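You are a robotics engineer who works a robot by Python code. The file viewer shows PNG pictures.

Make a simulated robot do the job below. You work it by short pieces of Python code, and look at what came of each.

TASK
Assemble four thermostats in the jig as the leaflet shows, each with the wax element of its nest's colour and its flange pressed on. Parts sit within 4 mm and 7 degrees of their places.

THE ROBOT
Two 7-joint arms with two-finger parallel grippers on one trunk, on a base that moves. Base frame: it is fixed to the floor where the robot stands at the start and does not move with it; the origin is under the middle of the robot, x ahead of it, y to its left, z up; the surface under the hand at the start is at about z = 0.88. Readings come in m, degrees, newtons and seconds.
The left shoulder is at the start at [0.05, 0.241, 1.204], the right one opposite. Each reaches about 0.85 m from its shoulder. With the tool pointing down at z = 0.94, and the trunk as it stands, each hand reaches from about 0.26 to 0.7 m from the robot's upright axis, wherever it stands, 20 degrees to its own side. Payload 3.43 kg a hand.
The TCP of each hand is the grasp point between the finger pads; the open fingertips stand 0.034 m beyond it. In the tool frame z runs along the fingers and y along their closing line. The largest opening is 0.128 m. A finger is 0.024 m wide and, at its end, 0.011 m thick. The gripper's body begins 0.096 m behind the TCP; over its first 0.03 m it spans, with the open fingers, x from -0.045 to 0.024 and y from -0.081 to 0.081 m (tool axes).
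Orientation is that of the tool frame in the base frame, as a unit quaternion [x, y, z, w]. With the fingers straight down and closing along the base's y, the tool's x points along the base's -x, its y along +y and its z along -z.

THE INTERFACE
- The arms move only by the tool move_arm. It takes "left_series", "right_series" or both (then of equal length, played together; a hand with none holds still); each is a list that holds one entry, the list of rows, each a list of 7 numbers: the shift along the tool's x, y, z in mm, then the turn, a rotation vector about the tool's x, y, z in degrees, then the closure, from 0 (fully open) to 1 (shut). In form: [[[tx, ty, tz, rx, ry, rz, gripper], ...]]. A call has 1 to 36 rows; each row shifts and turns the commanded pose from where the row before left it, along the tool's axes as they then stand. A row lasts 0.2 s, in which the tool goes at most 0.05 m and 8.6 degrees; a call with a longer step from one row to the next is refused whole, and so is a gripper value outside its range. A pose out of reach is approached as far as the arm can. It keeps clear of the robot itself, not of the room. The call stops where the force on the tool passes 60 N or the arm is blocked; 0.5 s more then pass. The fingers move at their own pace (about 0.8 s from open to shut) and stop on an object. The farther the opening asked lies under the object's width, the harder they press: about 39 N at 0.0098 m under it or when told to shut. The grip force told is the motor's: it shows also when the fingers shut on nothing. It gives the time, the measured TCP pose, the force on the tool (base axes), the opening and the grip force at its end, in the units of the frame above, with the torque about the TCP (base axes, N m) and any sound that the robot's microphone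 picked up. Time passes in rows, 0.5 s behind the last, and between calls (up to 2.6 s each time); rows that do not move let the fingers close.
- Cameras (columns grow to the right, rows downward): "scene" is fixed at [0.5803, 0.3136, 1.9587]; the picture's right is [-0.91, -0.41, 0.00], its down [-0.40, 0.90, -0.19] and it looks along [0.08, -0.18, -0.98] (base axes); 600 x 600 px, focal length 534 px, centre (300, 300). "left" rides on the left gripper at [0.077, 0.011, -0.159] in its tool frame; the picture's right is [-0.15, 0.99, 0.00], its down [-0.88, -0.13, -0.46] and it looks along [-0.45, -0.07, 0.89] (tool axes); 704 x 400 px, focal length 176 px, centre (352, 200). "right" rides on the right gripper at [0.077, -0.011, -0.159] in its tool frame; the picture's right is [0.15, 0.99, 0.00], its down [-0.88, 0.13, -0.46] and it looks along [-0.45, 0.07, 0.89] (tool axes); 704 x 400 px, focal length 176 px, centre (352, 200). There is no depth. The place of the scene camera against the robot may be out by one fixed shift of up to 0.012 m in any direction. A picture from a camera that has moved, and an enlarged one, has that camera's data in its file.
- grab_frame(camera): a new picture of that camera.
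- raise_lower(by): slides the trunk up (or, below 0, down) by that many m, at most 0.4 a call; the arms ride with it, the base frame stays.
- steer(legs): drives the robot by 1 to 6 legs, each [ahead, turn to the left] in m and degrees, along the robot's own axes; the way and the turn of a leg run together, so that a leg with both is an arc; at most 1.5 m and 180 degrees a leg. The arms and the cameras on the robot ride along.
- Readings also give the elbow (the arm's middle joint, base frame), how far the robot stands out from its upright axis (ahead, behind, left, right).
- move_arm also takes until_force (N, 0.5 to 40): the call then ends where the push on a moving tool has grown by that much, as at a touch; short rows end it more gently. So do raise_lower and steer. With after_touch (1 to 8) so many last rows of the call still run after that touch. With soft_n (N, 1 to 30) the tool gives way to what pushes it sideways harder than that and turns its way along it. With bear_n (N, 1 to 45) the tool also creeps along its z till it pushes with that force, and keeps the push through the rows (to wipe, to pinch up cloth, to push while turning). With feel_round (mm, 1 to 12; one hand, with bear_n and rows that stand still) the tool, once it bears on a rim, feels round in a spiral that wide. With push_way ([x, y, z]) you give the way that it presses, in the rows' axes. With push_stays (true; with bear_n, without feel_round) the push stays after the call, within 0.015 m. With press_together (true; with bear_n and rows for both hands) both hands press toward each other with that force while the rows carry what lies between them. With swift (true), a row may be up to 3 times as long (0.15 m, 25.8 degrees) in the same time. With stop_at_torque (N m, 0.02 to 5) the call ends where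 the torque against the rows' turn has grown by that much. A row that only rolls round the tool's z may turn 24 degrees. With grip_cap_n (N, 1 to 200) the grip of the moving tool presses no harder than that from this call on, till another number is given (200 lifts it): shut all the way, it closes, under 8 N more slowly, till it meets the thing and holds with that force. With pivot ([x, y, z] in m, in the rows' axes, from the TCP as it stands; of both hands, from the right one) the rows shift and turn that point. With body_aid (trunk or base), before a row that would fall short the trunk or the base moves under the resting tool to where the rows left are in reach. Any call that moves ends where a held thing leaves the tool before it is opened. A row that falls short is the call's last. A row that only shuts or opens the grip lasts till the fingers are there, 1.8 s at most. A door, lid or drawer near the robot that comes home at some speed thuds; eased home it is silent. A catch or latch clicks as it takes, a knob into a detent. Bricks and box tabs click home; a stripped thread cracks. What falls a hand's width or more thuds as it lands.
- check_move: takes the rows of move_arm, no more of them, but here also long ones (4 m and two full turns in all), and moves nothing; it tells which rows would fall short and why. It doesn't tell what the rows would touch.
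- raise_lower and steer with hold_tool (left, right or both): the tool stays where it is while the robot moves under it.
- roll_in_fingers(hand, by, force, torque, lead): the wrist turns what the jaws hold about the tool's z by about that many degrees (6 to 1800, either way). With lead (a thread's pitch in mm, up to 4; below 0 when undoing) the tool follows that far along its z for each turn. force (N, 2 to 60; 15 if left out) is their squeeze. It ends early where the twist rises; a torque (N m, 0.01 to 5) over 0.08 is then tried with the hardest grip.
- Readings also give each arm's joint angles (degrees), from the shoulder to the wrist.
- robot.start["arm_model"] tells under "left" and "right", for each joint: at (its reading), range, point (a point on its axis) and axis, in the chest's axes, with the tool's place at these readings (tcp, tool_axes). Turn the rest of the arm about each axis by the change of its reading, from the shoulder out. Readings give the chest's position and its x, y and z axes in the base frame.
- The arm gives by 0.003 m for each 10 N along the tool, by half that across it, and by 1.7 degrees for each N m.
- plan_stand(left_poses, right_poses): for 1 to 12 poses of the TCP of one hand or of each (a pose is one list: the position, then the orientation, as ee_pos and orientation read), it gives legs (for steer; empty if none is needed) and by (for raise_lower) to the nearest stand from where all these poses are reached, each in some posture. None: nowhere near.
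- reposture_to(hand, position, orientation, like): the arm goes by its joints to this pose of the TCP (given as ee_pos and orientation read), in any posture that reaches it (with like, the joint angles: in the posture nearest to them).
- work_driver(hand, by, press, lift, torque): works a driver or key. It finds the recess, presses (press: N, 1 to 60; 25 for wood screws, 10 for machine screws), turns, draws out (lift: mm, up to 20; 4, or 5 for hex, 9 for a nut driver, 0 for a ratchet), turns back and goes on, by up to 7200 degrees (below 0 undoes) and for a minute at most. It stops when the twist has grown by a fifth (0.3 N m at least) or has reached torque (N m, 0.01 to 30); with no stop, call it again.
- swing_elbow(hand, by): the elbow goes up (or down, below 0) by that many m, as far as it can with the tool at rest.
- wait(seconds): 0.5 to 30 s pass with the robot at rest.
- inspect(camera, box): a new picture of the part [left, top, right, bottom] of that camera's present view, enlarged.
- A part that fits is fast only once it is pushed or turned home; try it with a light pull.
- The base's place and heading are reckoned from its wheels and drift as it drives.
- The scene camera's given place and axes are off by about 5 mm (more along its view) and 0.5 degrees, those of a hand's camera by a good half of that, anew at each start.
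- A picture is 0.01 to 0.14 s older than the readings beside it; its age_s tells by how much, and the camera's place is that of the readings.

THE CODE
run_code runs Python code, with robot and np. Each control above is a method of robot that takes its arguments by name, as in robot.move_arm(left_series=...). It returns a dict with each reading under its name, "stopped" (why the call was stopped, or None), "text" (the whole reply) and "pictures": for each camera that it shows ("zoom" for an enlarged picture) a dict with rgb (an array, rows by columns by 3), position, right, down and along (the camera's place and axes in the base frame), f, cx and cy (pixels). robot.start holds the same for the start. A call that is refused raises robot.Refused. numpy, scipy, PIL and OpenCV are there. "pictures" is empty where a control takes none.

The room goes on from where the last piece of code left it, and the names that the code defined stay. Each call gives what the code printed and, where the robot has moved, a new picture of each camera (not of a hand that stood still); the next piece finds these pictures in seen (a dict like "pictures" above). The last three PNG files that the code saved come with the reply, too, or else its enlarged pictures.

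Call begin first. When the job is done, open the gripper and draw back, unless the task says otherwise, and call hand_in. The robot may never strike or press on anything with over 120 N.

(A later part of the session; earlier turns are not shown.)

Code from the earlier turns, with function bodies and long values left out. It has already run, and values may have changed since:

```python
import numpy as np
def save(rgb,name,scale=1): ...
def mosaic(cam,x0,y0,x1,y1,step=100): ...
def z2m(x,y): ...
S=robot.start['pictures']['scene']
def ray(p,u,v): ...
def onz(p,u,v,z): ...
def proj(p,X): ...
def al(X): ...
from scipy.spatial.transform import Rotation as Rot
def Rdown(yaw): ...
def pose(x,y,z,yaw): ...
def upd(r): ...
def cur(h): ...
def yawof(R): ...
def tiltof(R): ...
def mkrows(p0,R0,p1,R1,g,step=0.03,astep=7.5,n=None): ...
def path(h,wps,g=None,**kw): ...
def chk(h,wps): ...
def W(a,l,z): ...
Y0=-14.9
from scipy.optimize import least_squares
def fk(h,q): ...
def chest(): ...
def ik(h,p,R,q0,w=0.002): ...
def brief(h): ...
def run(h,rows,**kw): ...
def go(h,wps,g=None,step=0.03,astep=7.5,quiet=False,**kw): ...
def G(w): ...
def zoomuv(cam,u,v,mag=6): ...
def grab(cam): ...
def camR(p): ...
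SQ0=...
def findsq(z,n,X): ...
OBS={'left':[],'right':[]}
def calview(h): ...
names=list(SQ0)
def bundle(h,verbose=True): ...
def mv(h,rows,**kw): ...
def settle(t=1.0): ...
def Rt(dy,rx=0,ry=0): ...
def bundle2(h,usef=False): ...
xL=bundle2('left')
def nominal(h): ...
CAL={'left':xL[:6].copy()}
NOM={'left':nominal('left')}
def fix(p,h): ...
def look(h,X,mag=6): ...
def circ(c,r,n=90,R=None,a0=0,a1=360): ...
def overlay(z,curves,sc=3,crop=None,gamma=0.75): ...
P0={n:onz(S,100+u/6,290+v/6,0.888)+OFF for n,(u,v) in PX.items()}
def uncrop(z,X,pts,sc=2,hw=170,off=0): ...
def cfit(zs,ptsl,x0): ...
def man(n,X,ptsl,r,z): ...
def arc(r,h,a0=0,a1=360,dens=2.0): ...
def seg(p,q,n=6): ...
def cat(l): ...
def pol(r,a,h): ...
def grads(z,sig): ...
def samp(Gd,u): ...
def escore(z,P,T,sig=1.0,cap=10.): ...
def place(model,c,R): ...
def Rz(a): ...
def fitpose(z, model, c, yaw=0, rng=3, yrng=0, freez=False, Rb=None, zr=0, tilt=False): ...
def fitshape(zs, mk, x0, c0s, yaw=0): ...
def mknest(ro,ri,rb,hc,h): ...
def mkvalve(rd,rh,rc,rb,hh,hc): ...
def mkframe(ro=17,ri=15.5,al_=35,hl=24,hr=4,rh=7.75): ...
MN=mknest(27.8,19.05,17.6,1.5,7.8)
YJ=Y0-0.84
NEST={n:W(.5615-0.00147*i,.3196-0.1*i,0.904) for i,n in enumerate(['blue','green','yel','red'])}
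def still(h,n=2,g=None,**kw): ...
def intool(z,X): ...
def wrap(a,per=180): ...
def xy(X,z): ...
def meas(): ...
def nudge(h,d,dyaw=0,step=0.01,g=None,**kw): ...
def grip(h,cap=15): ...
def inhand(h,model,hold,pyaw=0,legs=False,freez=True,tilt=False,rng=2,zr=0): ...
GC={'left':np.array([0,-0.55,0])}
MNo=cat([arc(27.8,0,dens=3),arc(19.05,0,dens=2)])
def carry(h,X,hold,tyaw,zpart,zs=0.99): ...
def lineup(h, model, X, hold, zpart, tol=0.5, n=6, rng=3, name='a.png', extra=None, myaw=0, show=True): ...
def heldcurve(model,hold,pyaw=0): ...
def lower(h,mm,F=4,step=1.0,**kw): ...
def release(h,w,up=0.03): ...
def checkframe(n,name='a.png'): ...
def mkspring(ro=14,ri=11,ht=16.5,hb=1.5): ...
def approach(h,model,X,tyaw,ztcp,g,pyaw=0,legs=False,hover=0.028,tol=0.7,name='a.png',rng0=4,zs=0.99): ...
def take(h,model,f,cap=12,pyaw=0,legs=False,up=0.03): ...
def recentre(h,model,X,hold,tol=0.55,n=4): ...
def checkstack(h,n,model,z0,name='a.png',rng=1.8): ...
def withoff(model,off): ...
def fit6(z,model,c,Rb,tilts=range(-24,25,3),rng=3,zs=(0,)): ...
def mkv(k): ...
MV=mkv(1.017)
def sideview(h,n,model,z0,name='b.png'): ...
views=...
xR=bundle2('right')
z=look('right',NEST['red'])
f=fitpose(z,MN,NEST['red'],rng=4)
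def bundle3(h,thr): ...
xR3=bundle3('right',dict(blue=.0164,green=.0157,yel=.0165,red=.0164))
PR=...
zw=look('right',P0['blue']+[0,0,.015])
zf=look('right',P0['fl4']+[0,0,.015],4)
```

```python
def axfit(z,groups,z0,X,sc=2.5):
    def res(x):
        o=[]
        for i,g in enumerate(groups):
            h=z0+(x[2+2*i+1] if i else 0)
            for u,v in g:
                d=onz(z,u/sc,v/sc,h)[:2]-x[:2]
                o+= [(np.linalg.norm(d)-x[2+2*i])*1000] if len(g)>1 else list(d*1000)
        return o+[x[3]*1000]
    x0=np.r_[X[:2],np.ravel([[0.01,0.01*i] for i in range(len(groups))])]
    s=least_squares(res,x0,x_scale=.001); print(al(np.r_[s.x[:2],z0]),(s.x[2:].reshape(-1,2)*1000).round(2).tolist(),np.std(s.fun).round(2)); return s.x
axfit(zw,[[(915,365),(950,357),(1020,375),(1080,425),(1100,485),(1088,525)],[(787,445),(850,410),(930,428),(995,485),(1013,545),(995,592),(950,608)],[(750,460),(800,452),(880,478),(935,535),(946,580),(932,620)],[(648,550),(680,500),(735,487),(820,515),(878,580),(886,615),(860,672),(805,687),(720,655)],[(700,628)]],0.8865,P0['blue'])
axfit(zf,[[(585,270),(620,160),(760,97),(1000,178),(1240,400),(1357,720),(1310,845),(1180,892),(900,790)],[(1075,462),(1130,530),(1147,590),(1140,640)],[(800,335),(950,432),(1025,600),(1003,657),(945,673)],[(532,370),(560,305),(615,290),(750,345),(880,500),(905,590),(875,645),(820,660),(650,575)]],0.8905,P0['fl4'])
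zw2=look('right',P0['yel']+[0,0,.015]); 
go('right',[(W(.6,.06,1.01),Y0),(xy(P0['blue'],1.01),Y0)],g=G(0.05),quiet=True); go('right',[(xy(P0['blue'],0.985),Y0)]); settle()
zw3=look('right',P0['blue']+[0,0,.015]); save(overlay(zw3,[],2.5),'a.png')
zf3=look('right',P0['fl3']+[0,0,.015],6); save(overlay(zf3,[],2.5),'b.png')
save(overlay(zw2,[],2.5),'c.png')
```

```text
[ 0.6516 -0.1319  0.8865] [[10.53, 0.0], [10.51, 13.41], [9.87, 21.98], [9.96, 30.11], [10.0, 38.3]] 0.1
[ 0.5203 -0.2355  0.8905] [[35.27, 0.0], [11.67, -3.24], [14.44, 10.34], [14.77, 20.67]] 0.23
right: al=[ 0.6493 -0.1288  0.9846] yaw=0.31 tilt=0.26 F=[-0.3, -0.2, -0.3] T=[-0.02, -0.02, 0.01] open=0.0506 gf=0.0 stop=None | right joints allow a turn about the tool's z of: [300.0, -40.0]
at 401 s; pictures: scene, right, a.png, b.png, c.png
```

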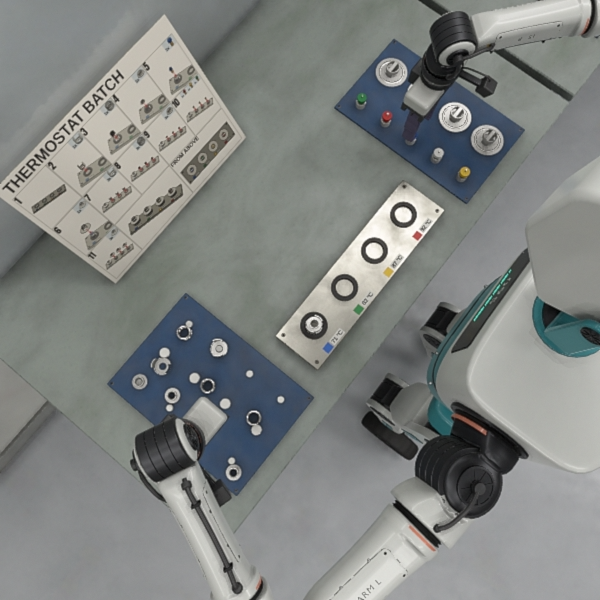

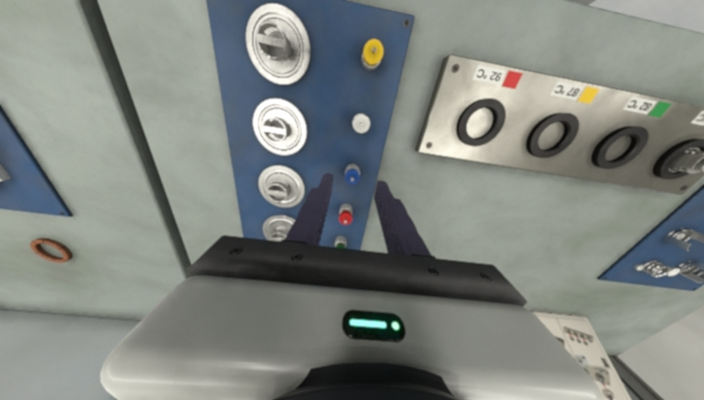

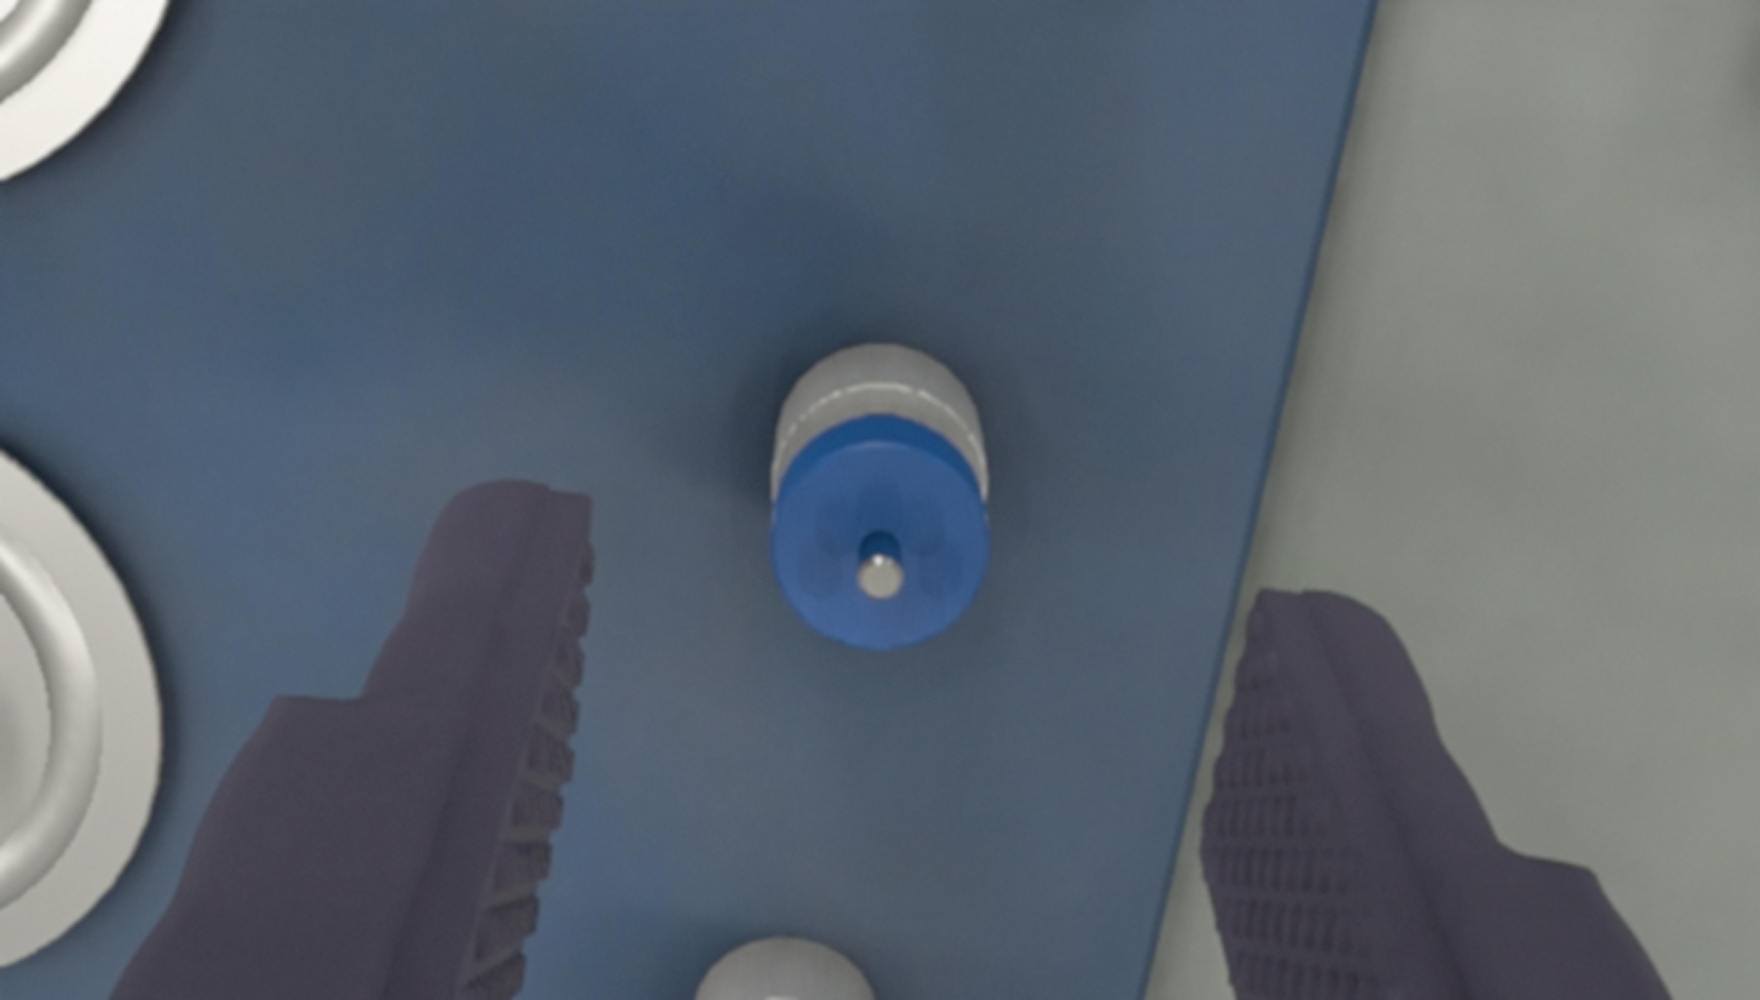

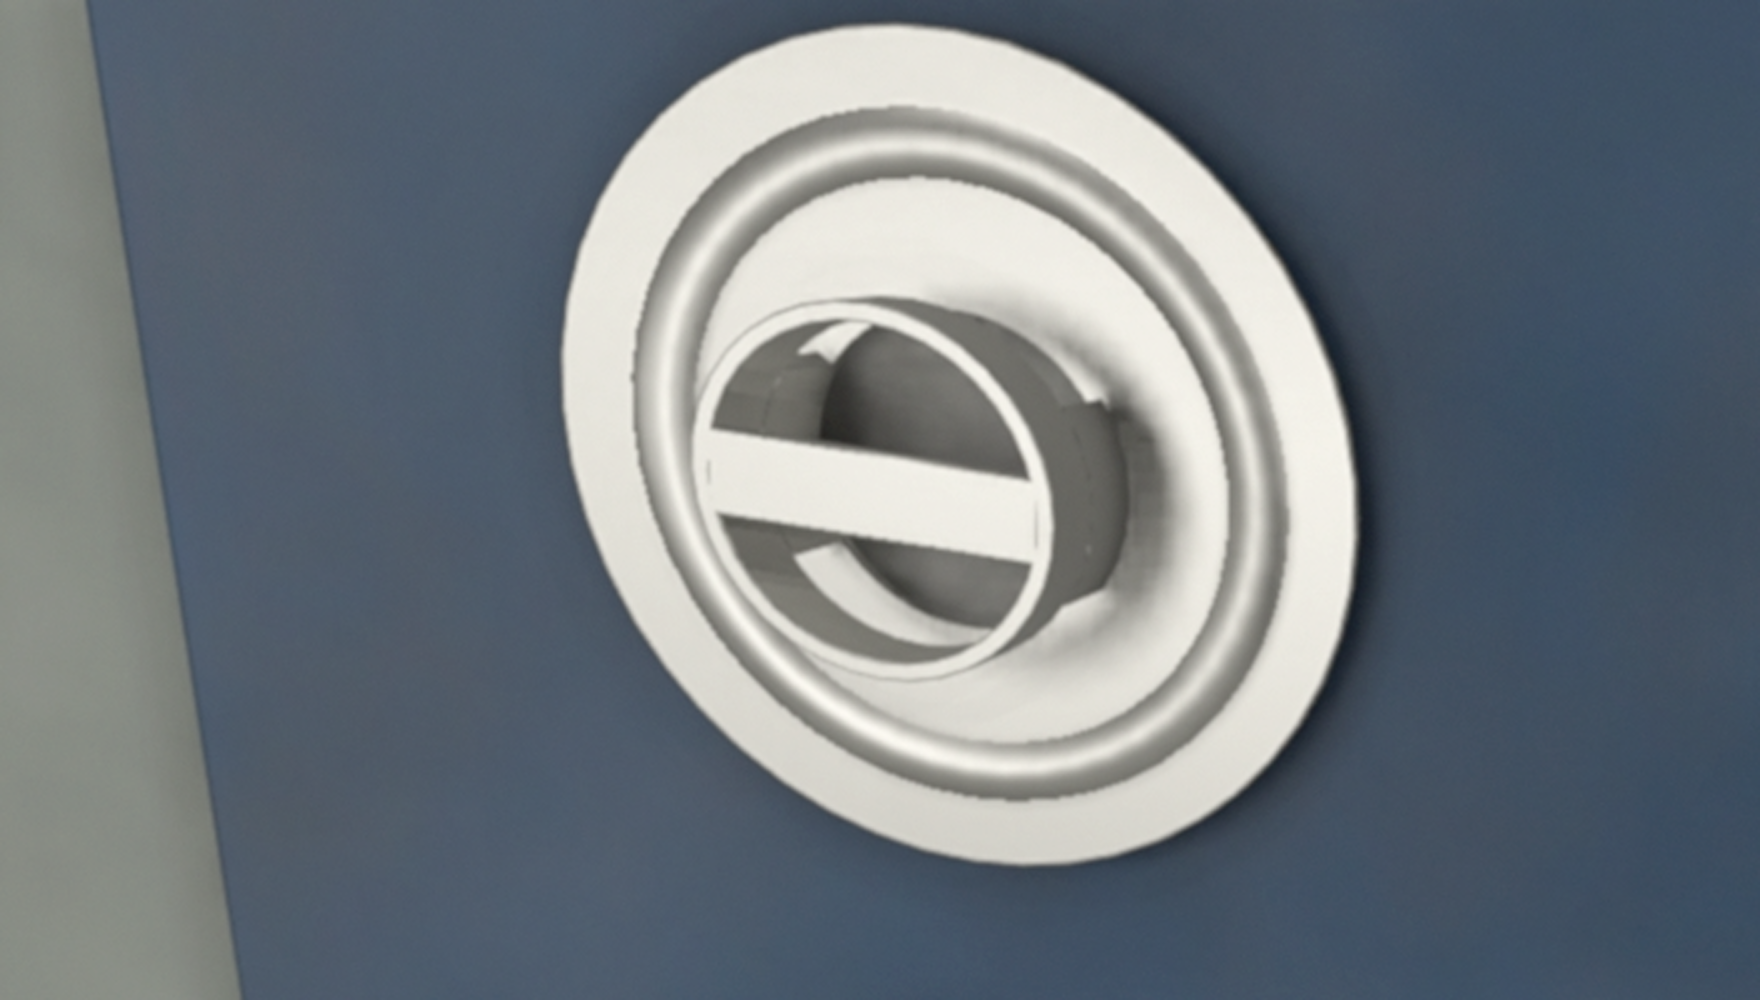

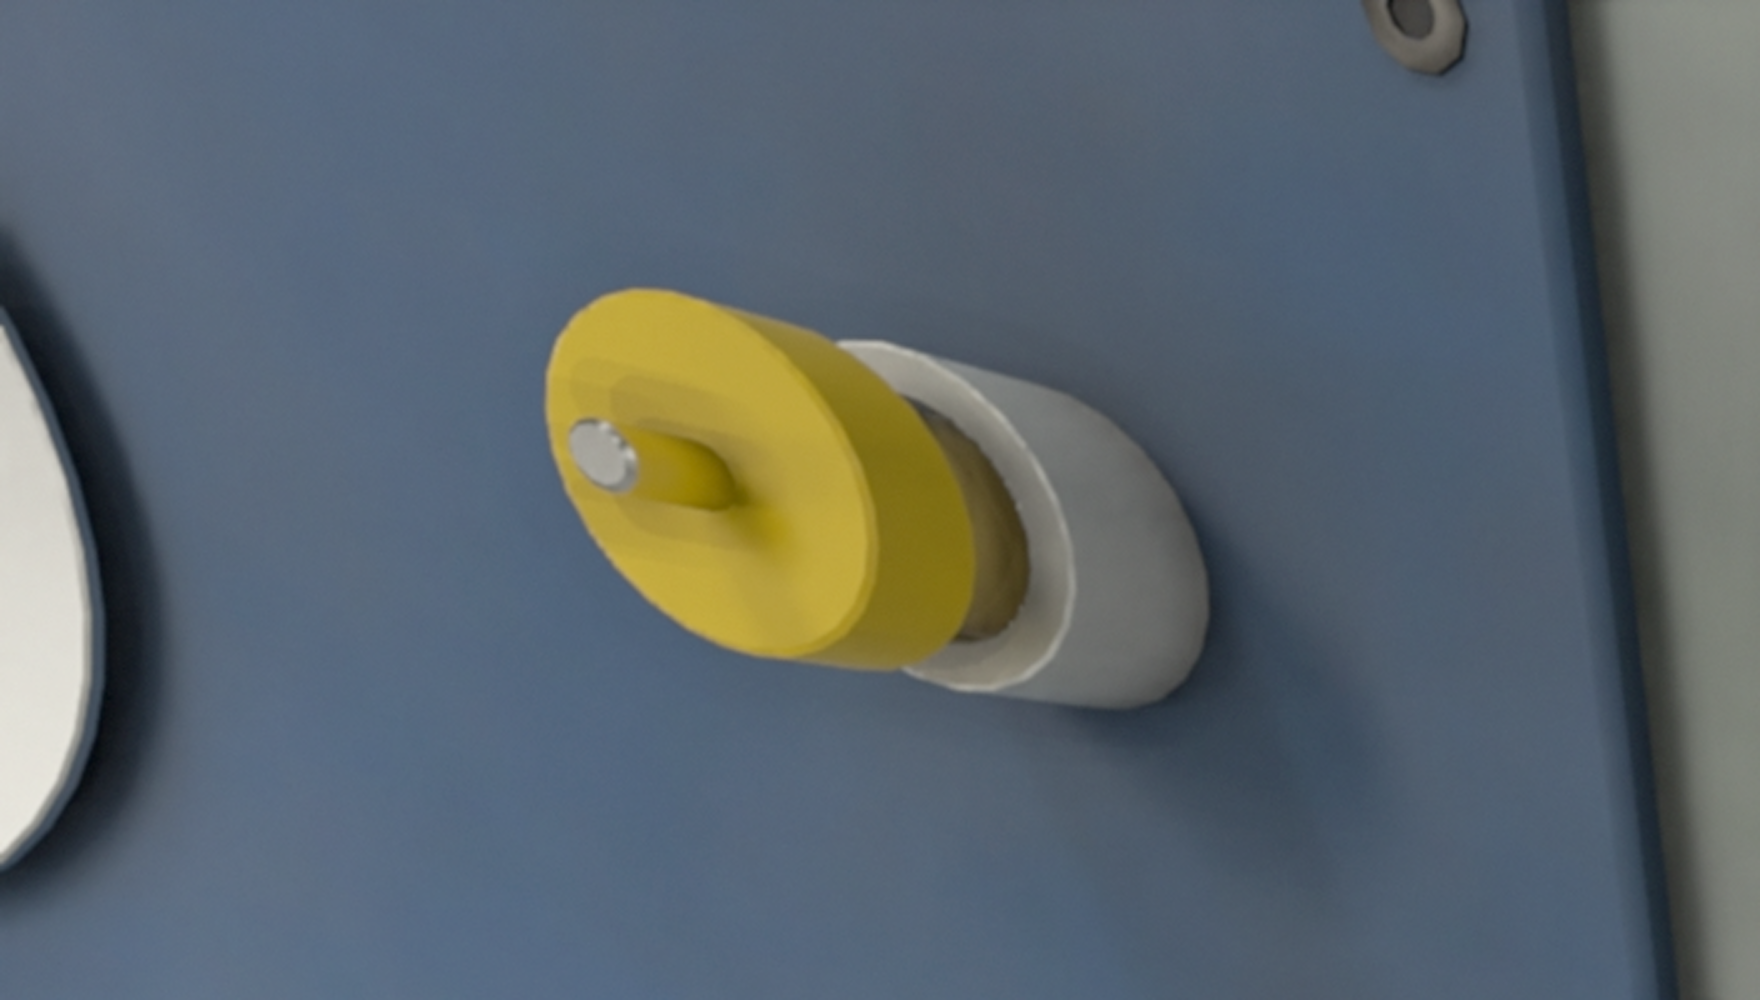

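```python
GC['right']=np.array([0,0,0.])
def nearside(r,h,yawrel=180,half=75,dens=3): return arc(r,h,yawrel-half,yawrel+half,dens)
# model x axis points away from the camera (as toolR*FLIP), origin: top of the head
MW=cat([arc(9.95,0,dens=5),arc(2.0,8.2,dens=8),nearside(9.95,-8.1)])
f=approach('right',MW,W(.6505,-.1305,.9166),YJ,0.9435,G(0.034),pyaw=YJ,hover=0.025,zs=0.985)
print(brief('right'))
```

```text
part [ 0.6503 -0.13    0.9166] yaw -0.8 s 0.72 err [ 1.04 -1.69 -0.26] eyaw -0.2 tilt 0.28
part [ 0.6501 -0.1305  0.9166] yaw -0.8 s 0.74 err [ 0.07 -0.29  1.22] eyaw -0.2 tilt 0.34
part [ 0.6511 -0.1321  0.9166] yaw -0.8 s 0.70 err [-0.12 -0.68 -0.46] eyaw -0.2 tilt 0.30
right: al=[ 0.6505 -0.1304  0.9447] yaw=-0.61 tilt=0.36 F=[-0.6, 0.7, -0.4] T=[-0.02, 0.02, -0.01] open=0.0343 gf=0.1 stop=None
at 408 s; pictures: scene, right, a.png
```

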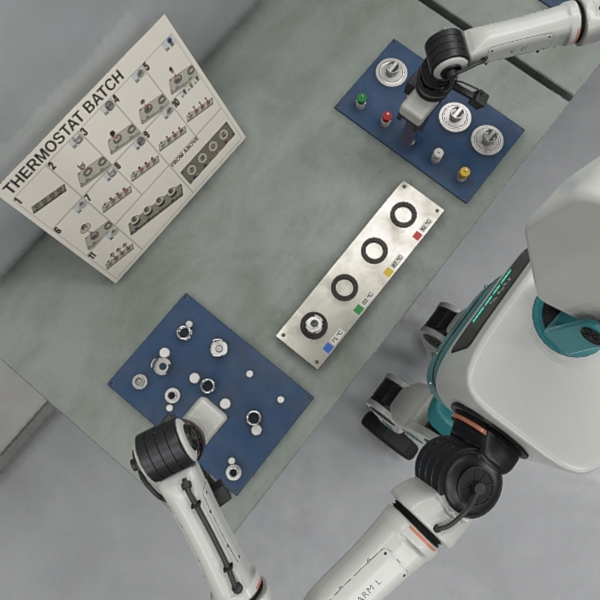

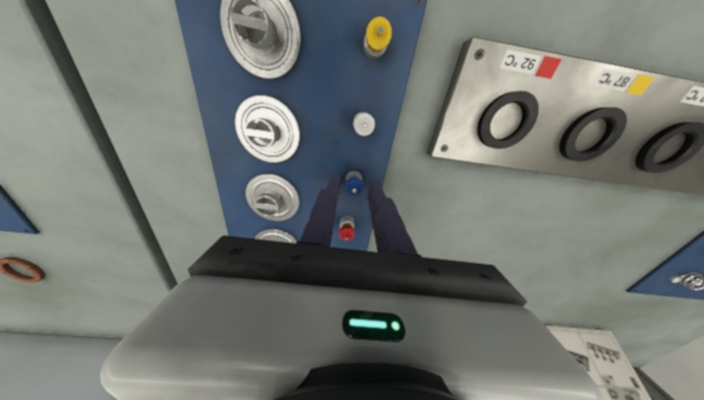

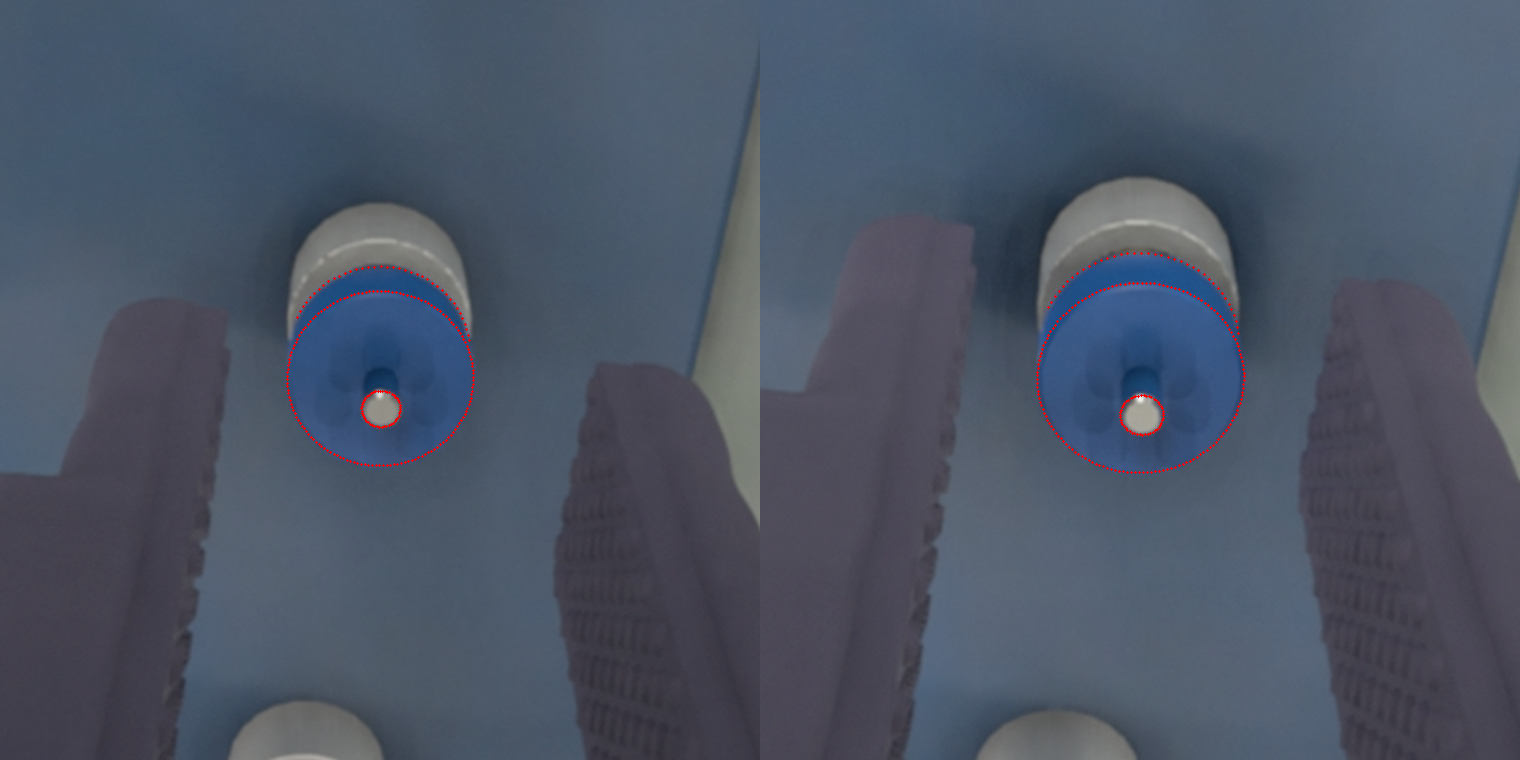

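```python
z=f['z']; pts=uncrop(z,f['c'],[(972,228),(1340,281)],2,190,off=760)
def ontool(z,u,v,zt):
    o,d=ray(z,u,v); o=intool(z,o); d=z['toolR'].inv().apply(d); return o+d*(zt-o[2])/d[2]
c2=[ontool(z,*p,34) for p in pts]; print(c2,intool(z,f['c']))
GC['right']=np.array([0,(c2[0][1]+c2[1][1])/2,0]); print(GC)
hold=take('right',MW,f,cap=20,up=0.04)
```

```text
[array([ 10.8008, -18.6424,  34.    ]), array([10.5415, 17.4832, 34.    ])] [ 0.2396 -0.7451 27.3573]
{'left': array([ 0.  , -0.55,  0.  ]), 'right': array([ 0.    , -0.5796,  0.    ])}
right: al=[ 0.6505 -0.1304  0.9446] yaw=-0.61 tilt=0.36 F=[0.0, 0.4, 0.1] T=[0.02, 0.03, -0.04] open=0.0187 gf=18.7 stop=None | right joints allow a turn about the tool's z of: [300.0, -40.0]
right: al=[ 0.6513 -0.13    0.9845] yaw=-0.61 tilt=0.36 F=[-0.1, -0.6, -0.4] T=[0.01, 0.01, -0.01] open=0.0187 gf=19.0 stop=None
in hand [ 0.26 -0.65 27.36] yaw 0.0 tilt [0. 0.] s 0.71
in hand [-0.32 -0.54 28.71] yaw 0.0 tilt [ 0.5 -0.3] s 0.71
at 414 s; pictures: scene, right, b.png
```

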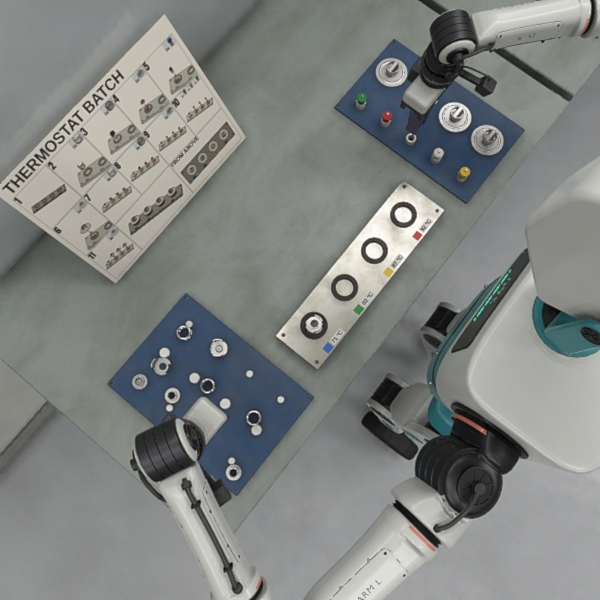

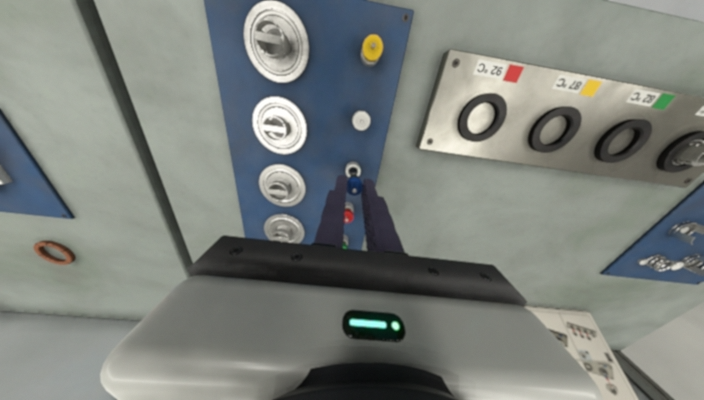

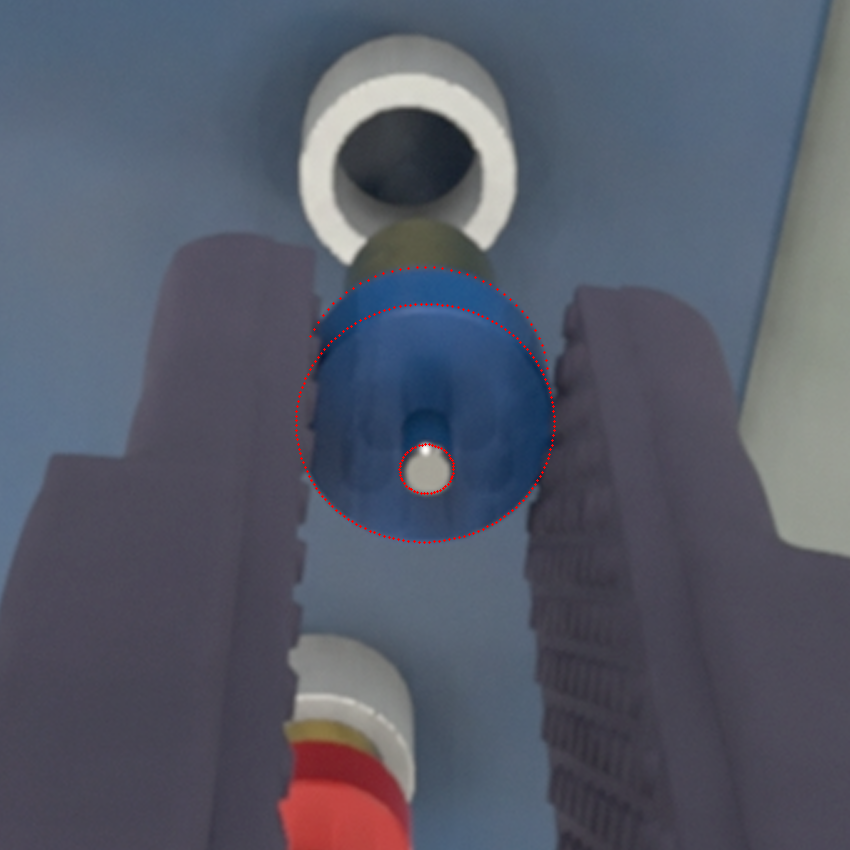

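```python
hold=np.array([0.1,-0.62,27.8])
def shiftm(m,d): return (m[0]+np.array(d),m[1])
def waxtarget(voff):  # origin: axis of the valve at the ring's height
    return cat([withoff(MNo,np.r_[voff[:2],0]),shiftm(MV,[0,0,0.0125])])
MWb=cat([MW,nearside(6.7,-30,half=60,dens=6)])
lead=hold+[0,0,30]
carry('right',NEST['blue'],lead,YJ,0.945,zs=1.0); settle()
fh=inhand('right',MWb,hold,freez=False,tilt=True); hold=fh['hold']; lead=intool(fh['z'],fh['c']+fh['R'].apply([0,0,-.030])); print(lead)
voff=W(0,-0.0006,0)
fn=lineup('right',waxtarget(voff),NEST['blue']+voff,lead,0.928,extra=heldcurve(MWb,hold),tol=0.45,n=8)
```

```text
in hand [ 0.04 -0.56 27.8 ] yaw 0.0 tilt [-0.2 -0.3] s 0.69
[-0.1199 -0.6578 57.7994]
target [0.5627 0.3179 0.904 ] s 0.73 err [  0.23  -0.14 -17.18] yaw -0.61 tilt 0.16 [0.6, -0.3, -0.2]
target [0.562  0.3186 0.904 ] s 0.59 err [ 1.11 -0.93 -7.99] yaw -0.66 tilt 0.29 [-1.1, 1.2, -1.1]
target [0.5614 0.3196 0.904 ] s 0.55 err [ 0.39 -0.13 -2.9 ] yaw -0.63 tilt 0.30 [-0.1, -0.1, -1.0]
target [0.5634 0.3192 0.904 ] s 0.54 err [ 0.88  0.   -2.51] yaw -0.62 tilt 0.22 [0.4, 0.1, 0.0]
target [0.5631 0.3181 0.904 ] s 0.52 err [ 0.16 -0.19  0.56] yaw -0.57 tilt 0.26 [-0.9, -0.1, 0.0]
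at 428 s; pictures: scene, right, a.png
```

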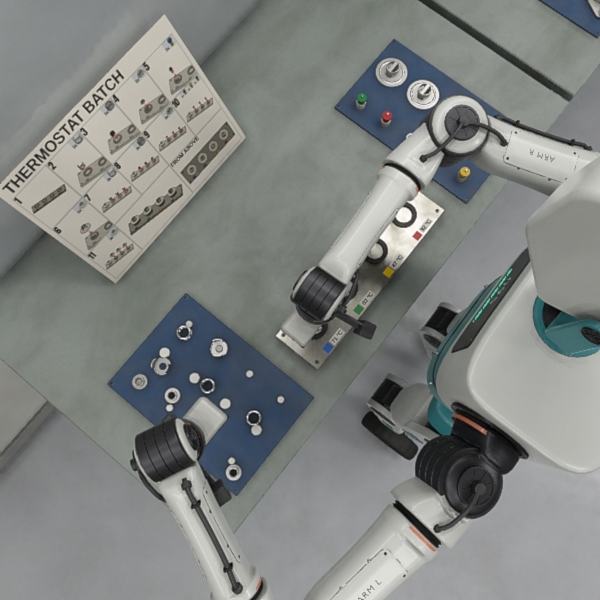

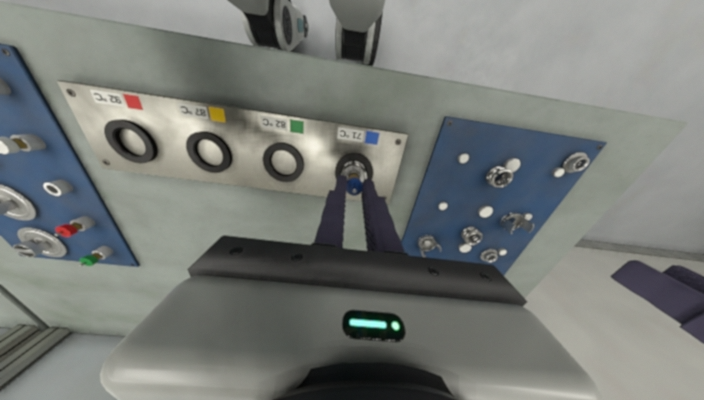

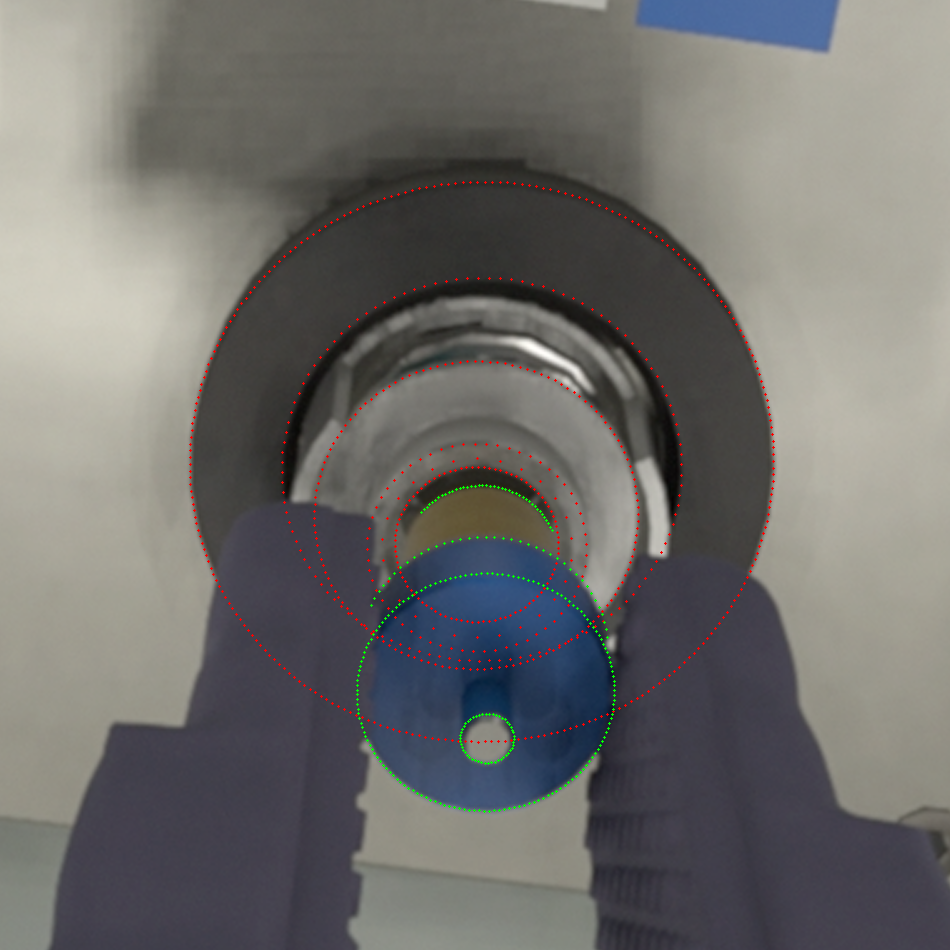

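```python
r=lower('right',28,F=2.5,step=0.7)
fh=inhand('right',MW,hold,freez=False,tilt=True); z=fh['z']; f=fitpose(z,MNo,NEST['blue'],rng=3); print('head top z',fh['c'][2],al(fh['c']-f['c'])*1000)
save(overlay(z,[f['P'],fh['P']],2.5,(f['c']+[0,0,.02],180)),'a.png')
```

```text
right: al=[0.5622 0.3188 0.9603] yaw=-0.62 tilt=0.32 F=[-0.7, 0.3, 0.0] T=[-0.01, -0.02, -0.02] open=0.0187 gf=18.5 stop=stopped in row 4 (right hand): the force on the tool changed by as much as was asked; the commanded pose now lies on the row's line, as far along as the tool got | right joints allow a turn about the tool's z of: [160.0, -80.0] / stopped in row 4 (right hand): the force on the tool changed by as much as was asked; the commanded pose now lies on the row's line, as far along as the tool got
  then [0.5622 0.3188 0.9603] [0.3, -0.2, -0.5]
in hand [-0.09 -0.54 27.8 ] yaw 0.0 tilt [ 1.2 -0.7] s 0.62
head top z 0.9334291180239773 [-1.4123 -1.4168 29.4291]
at 438 s; pictures: scene, right, a.png
```

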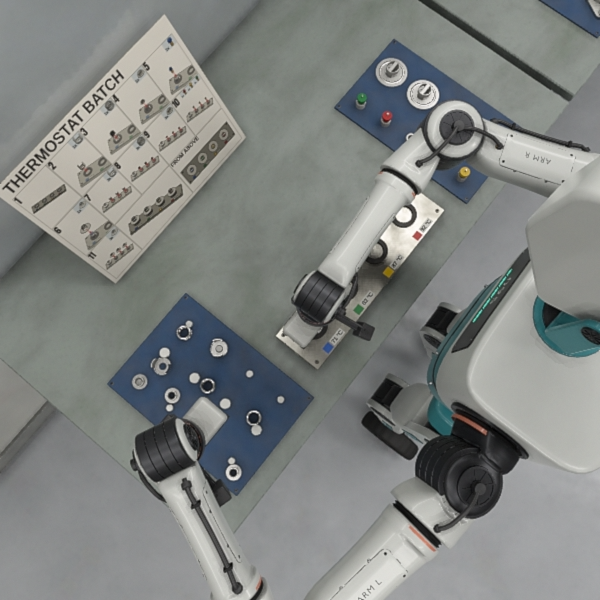

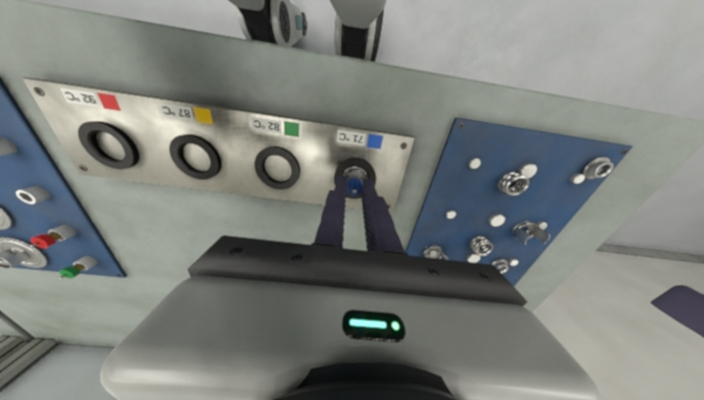

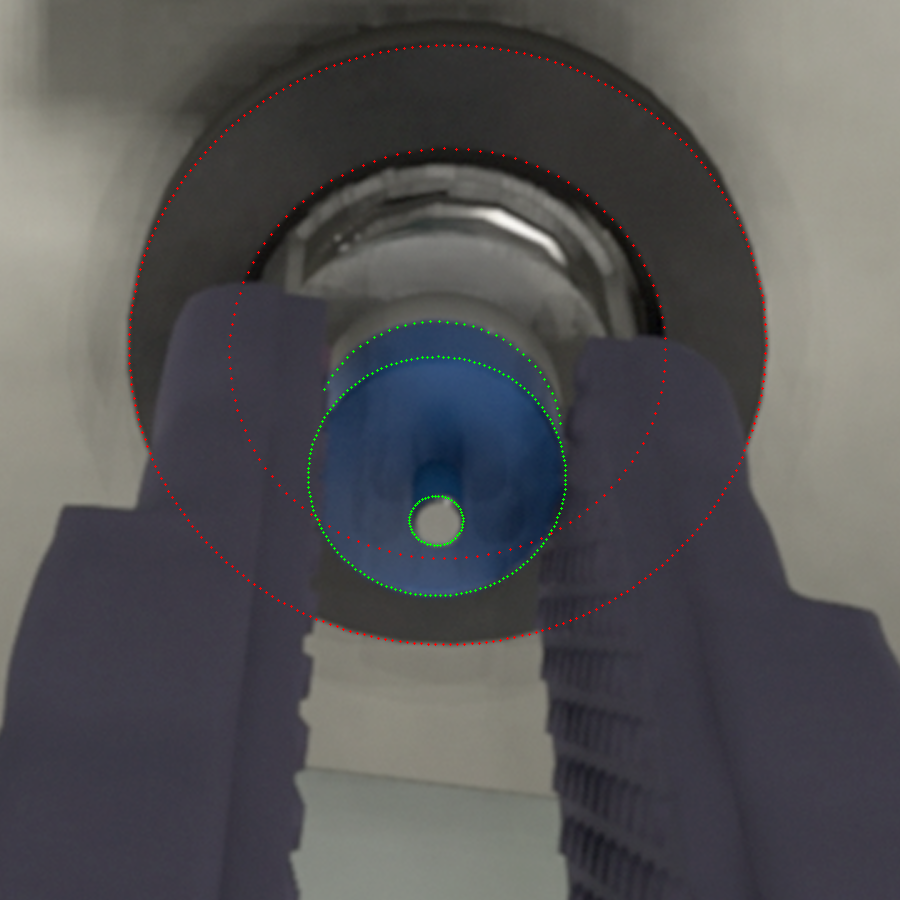

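```python
release('right',0.034,up=0.028)
woff,foff=checkstack('right','blue',MW,0.9324,name='c.png',rng=2.4)
go('right',[(W(.56,.30,1.01),YJ),(xy(P0['fl4'],1.01),YJ)],g=G(0.046),quiet=True); settle(0.5)
go('right',[(xy(P0['fl4'],0.965),YJ)]); settle()
zf4=look('right',P0['fl4']+[0,0,.01],5); save(overlay(zf4,[],2.5),'a.png')
def mkfl(ro=35.2,rb1=28,rb2=22.7,rt=14.6,rti=13.2,ht=20.7,bw=3.2):
    L=np.sqrt(rti**2-bw**2)
    return cat([arc(ro,0,dens=1.5),arc(rb1,0,dens=1),arc(rb2,0,dens=1),arc(rt,ht,dens=3),arc(rti,ht,-75,75,3),arc(rti,ht,105,255,3),seg([bw,-L,ht],[bw,L,ht],30),seg([-bw,-L,ht],[-bw,L,ht],30)])
fs=[fitpose(zz,mkfl(),xy(P0[n],0.8905),yaw=YJ,rng=4,yrng=9) for zz,n in ((zf4,'fl4'),(zf,'fl4'),(zf3,'fl3'))]
print([(al(f['c']),f['yaw']-Y0,f['s']) for f in fs])
xfl,cs,s=fitshape([zf4,zf,zf3],mkfl,[35.2,28,22.7,14.6,13.2,20.7,3.2],[f['c'] for f in fs],yaw=fs[0]['yaw']); print(xfl,s,[al(c) for c in cs])
save(np.hstack([overlay(zz,[place(mkfl(*xfl),k,Rz(fs[0]['yaw']))[0]],2,(k+[0,0,.005],200)) for zz,k in zip([zf4,zf3],[cs[0],cs[2]])]),'b.png')
```

```text
right: al=[0.5622 0.3188 0.9603] yaw=-0.62 tilt=0.32 F=[-0.9, -0.4, -0.4] T=[-0.02, -0.02, 0.04] open=0.034 gf=0.0 stop=None | right joints allow a turn about the tool's z of: [160.0, -80.0]
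nest [0.5626 0.3203 0.904 ] frame off [-0.27 -0.55] yaw off 1.3 part off [-1.13 -1.44] s 0.96
right: al=[ 0.5207 -0.2374  0.9649] yaw=-1.09 tilt=0.32 F=[-0.2, 0.8, 0.4] T=[-0.03, 0.02, -0.02] open=0.046 gf=0.1 stop=None | right joints allow a turn about the tool's z of: [310.0, -20.0]
[(array([ 0.5212, -0.2343,  0.8905]), np.float64(-2.5078485121544976), 0.990681915236821), (array([ 0.5202, -0.2355,  0.8905]), np.float64(-1.4997589970804999), 1.0443437275338774), (array([ 0.6046, -0.2344,  0.8905]), np.float64(-0.084798076084871), 1.1224973365982285)]
[34.9552 26.5708 23.474  14.6223 13.2582 20.6111  3.3791] 1.202001087679163 [array([ 0.5212, -0.2343,  0.8905]), array([ 0.5202, -0.2356,  0.8905]), array([ 0.6045, -0.2345,  0.8905])]
at 448 s; pictures: scene, right, c.png, a.png, b.png
```

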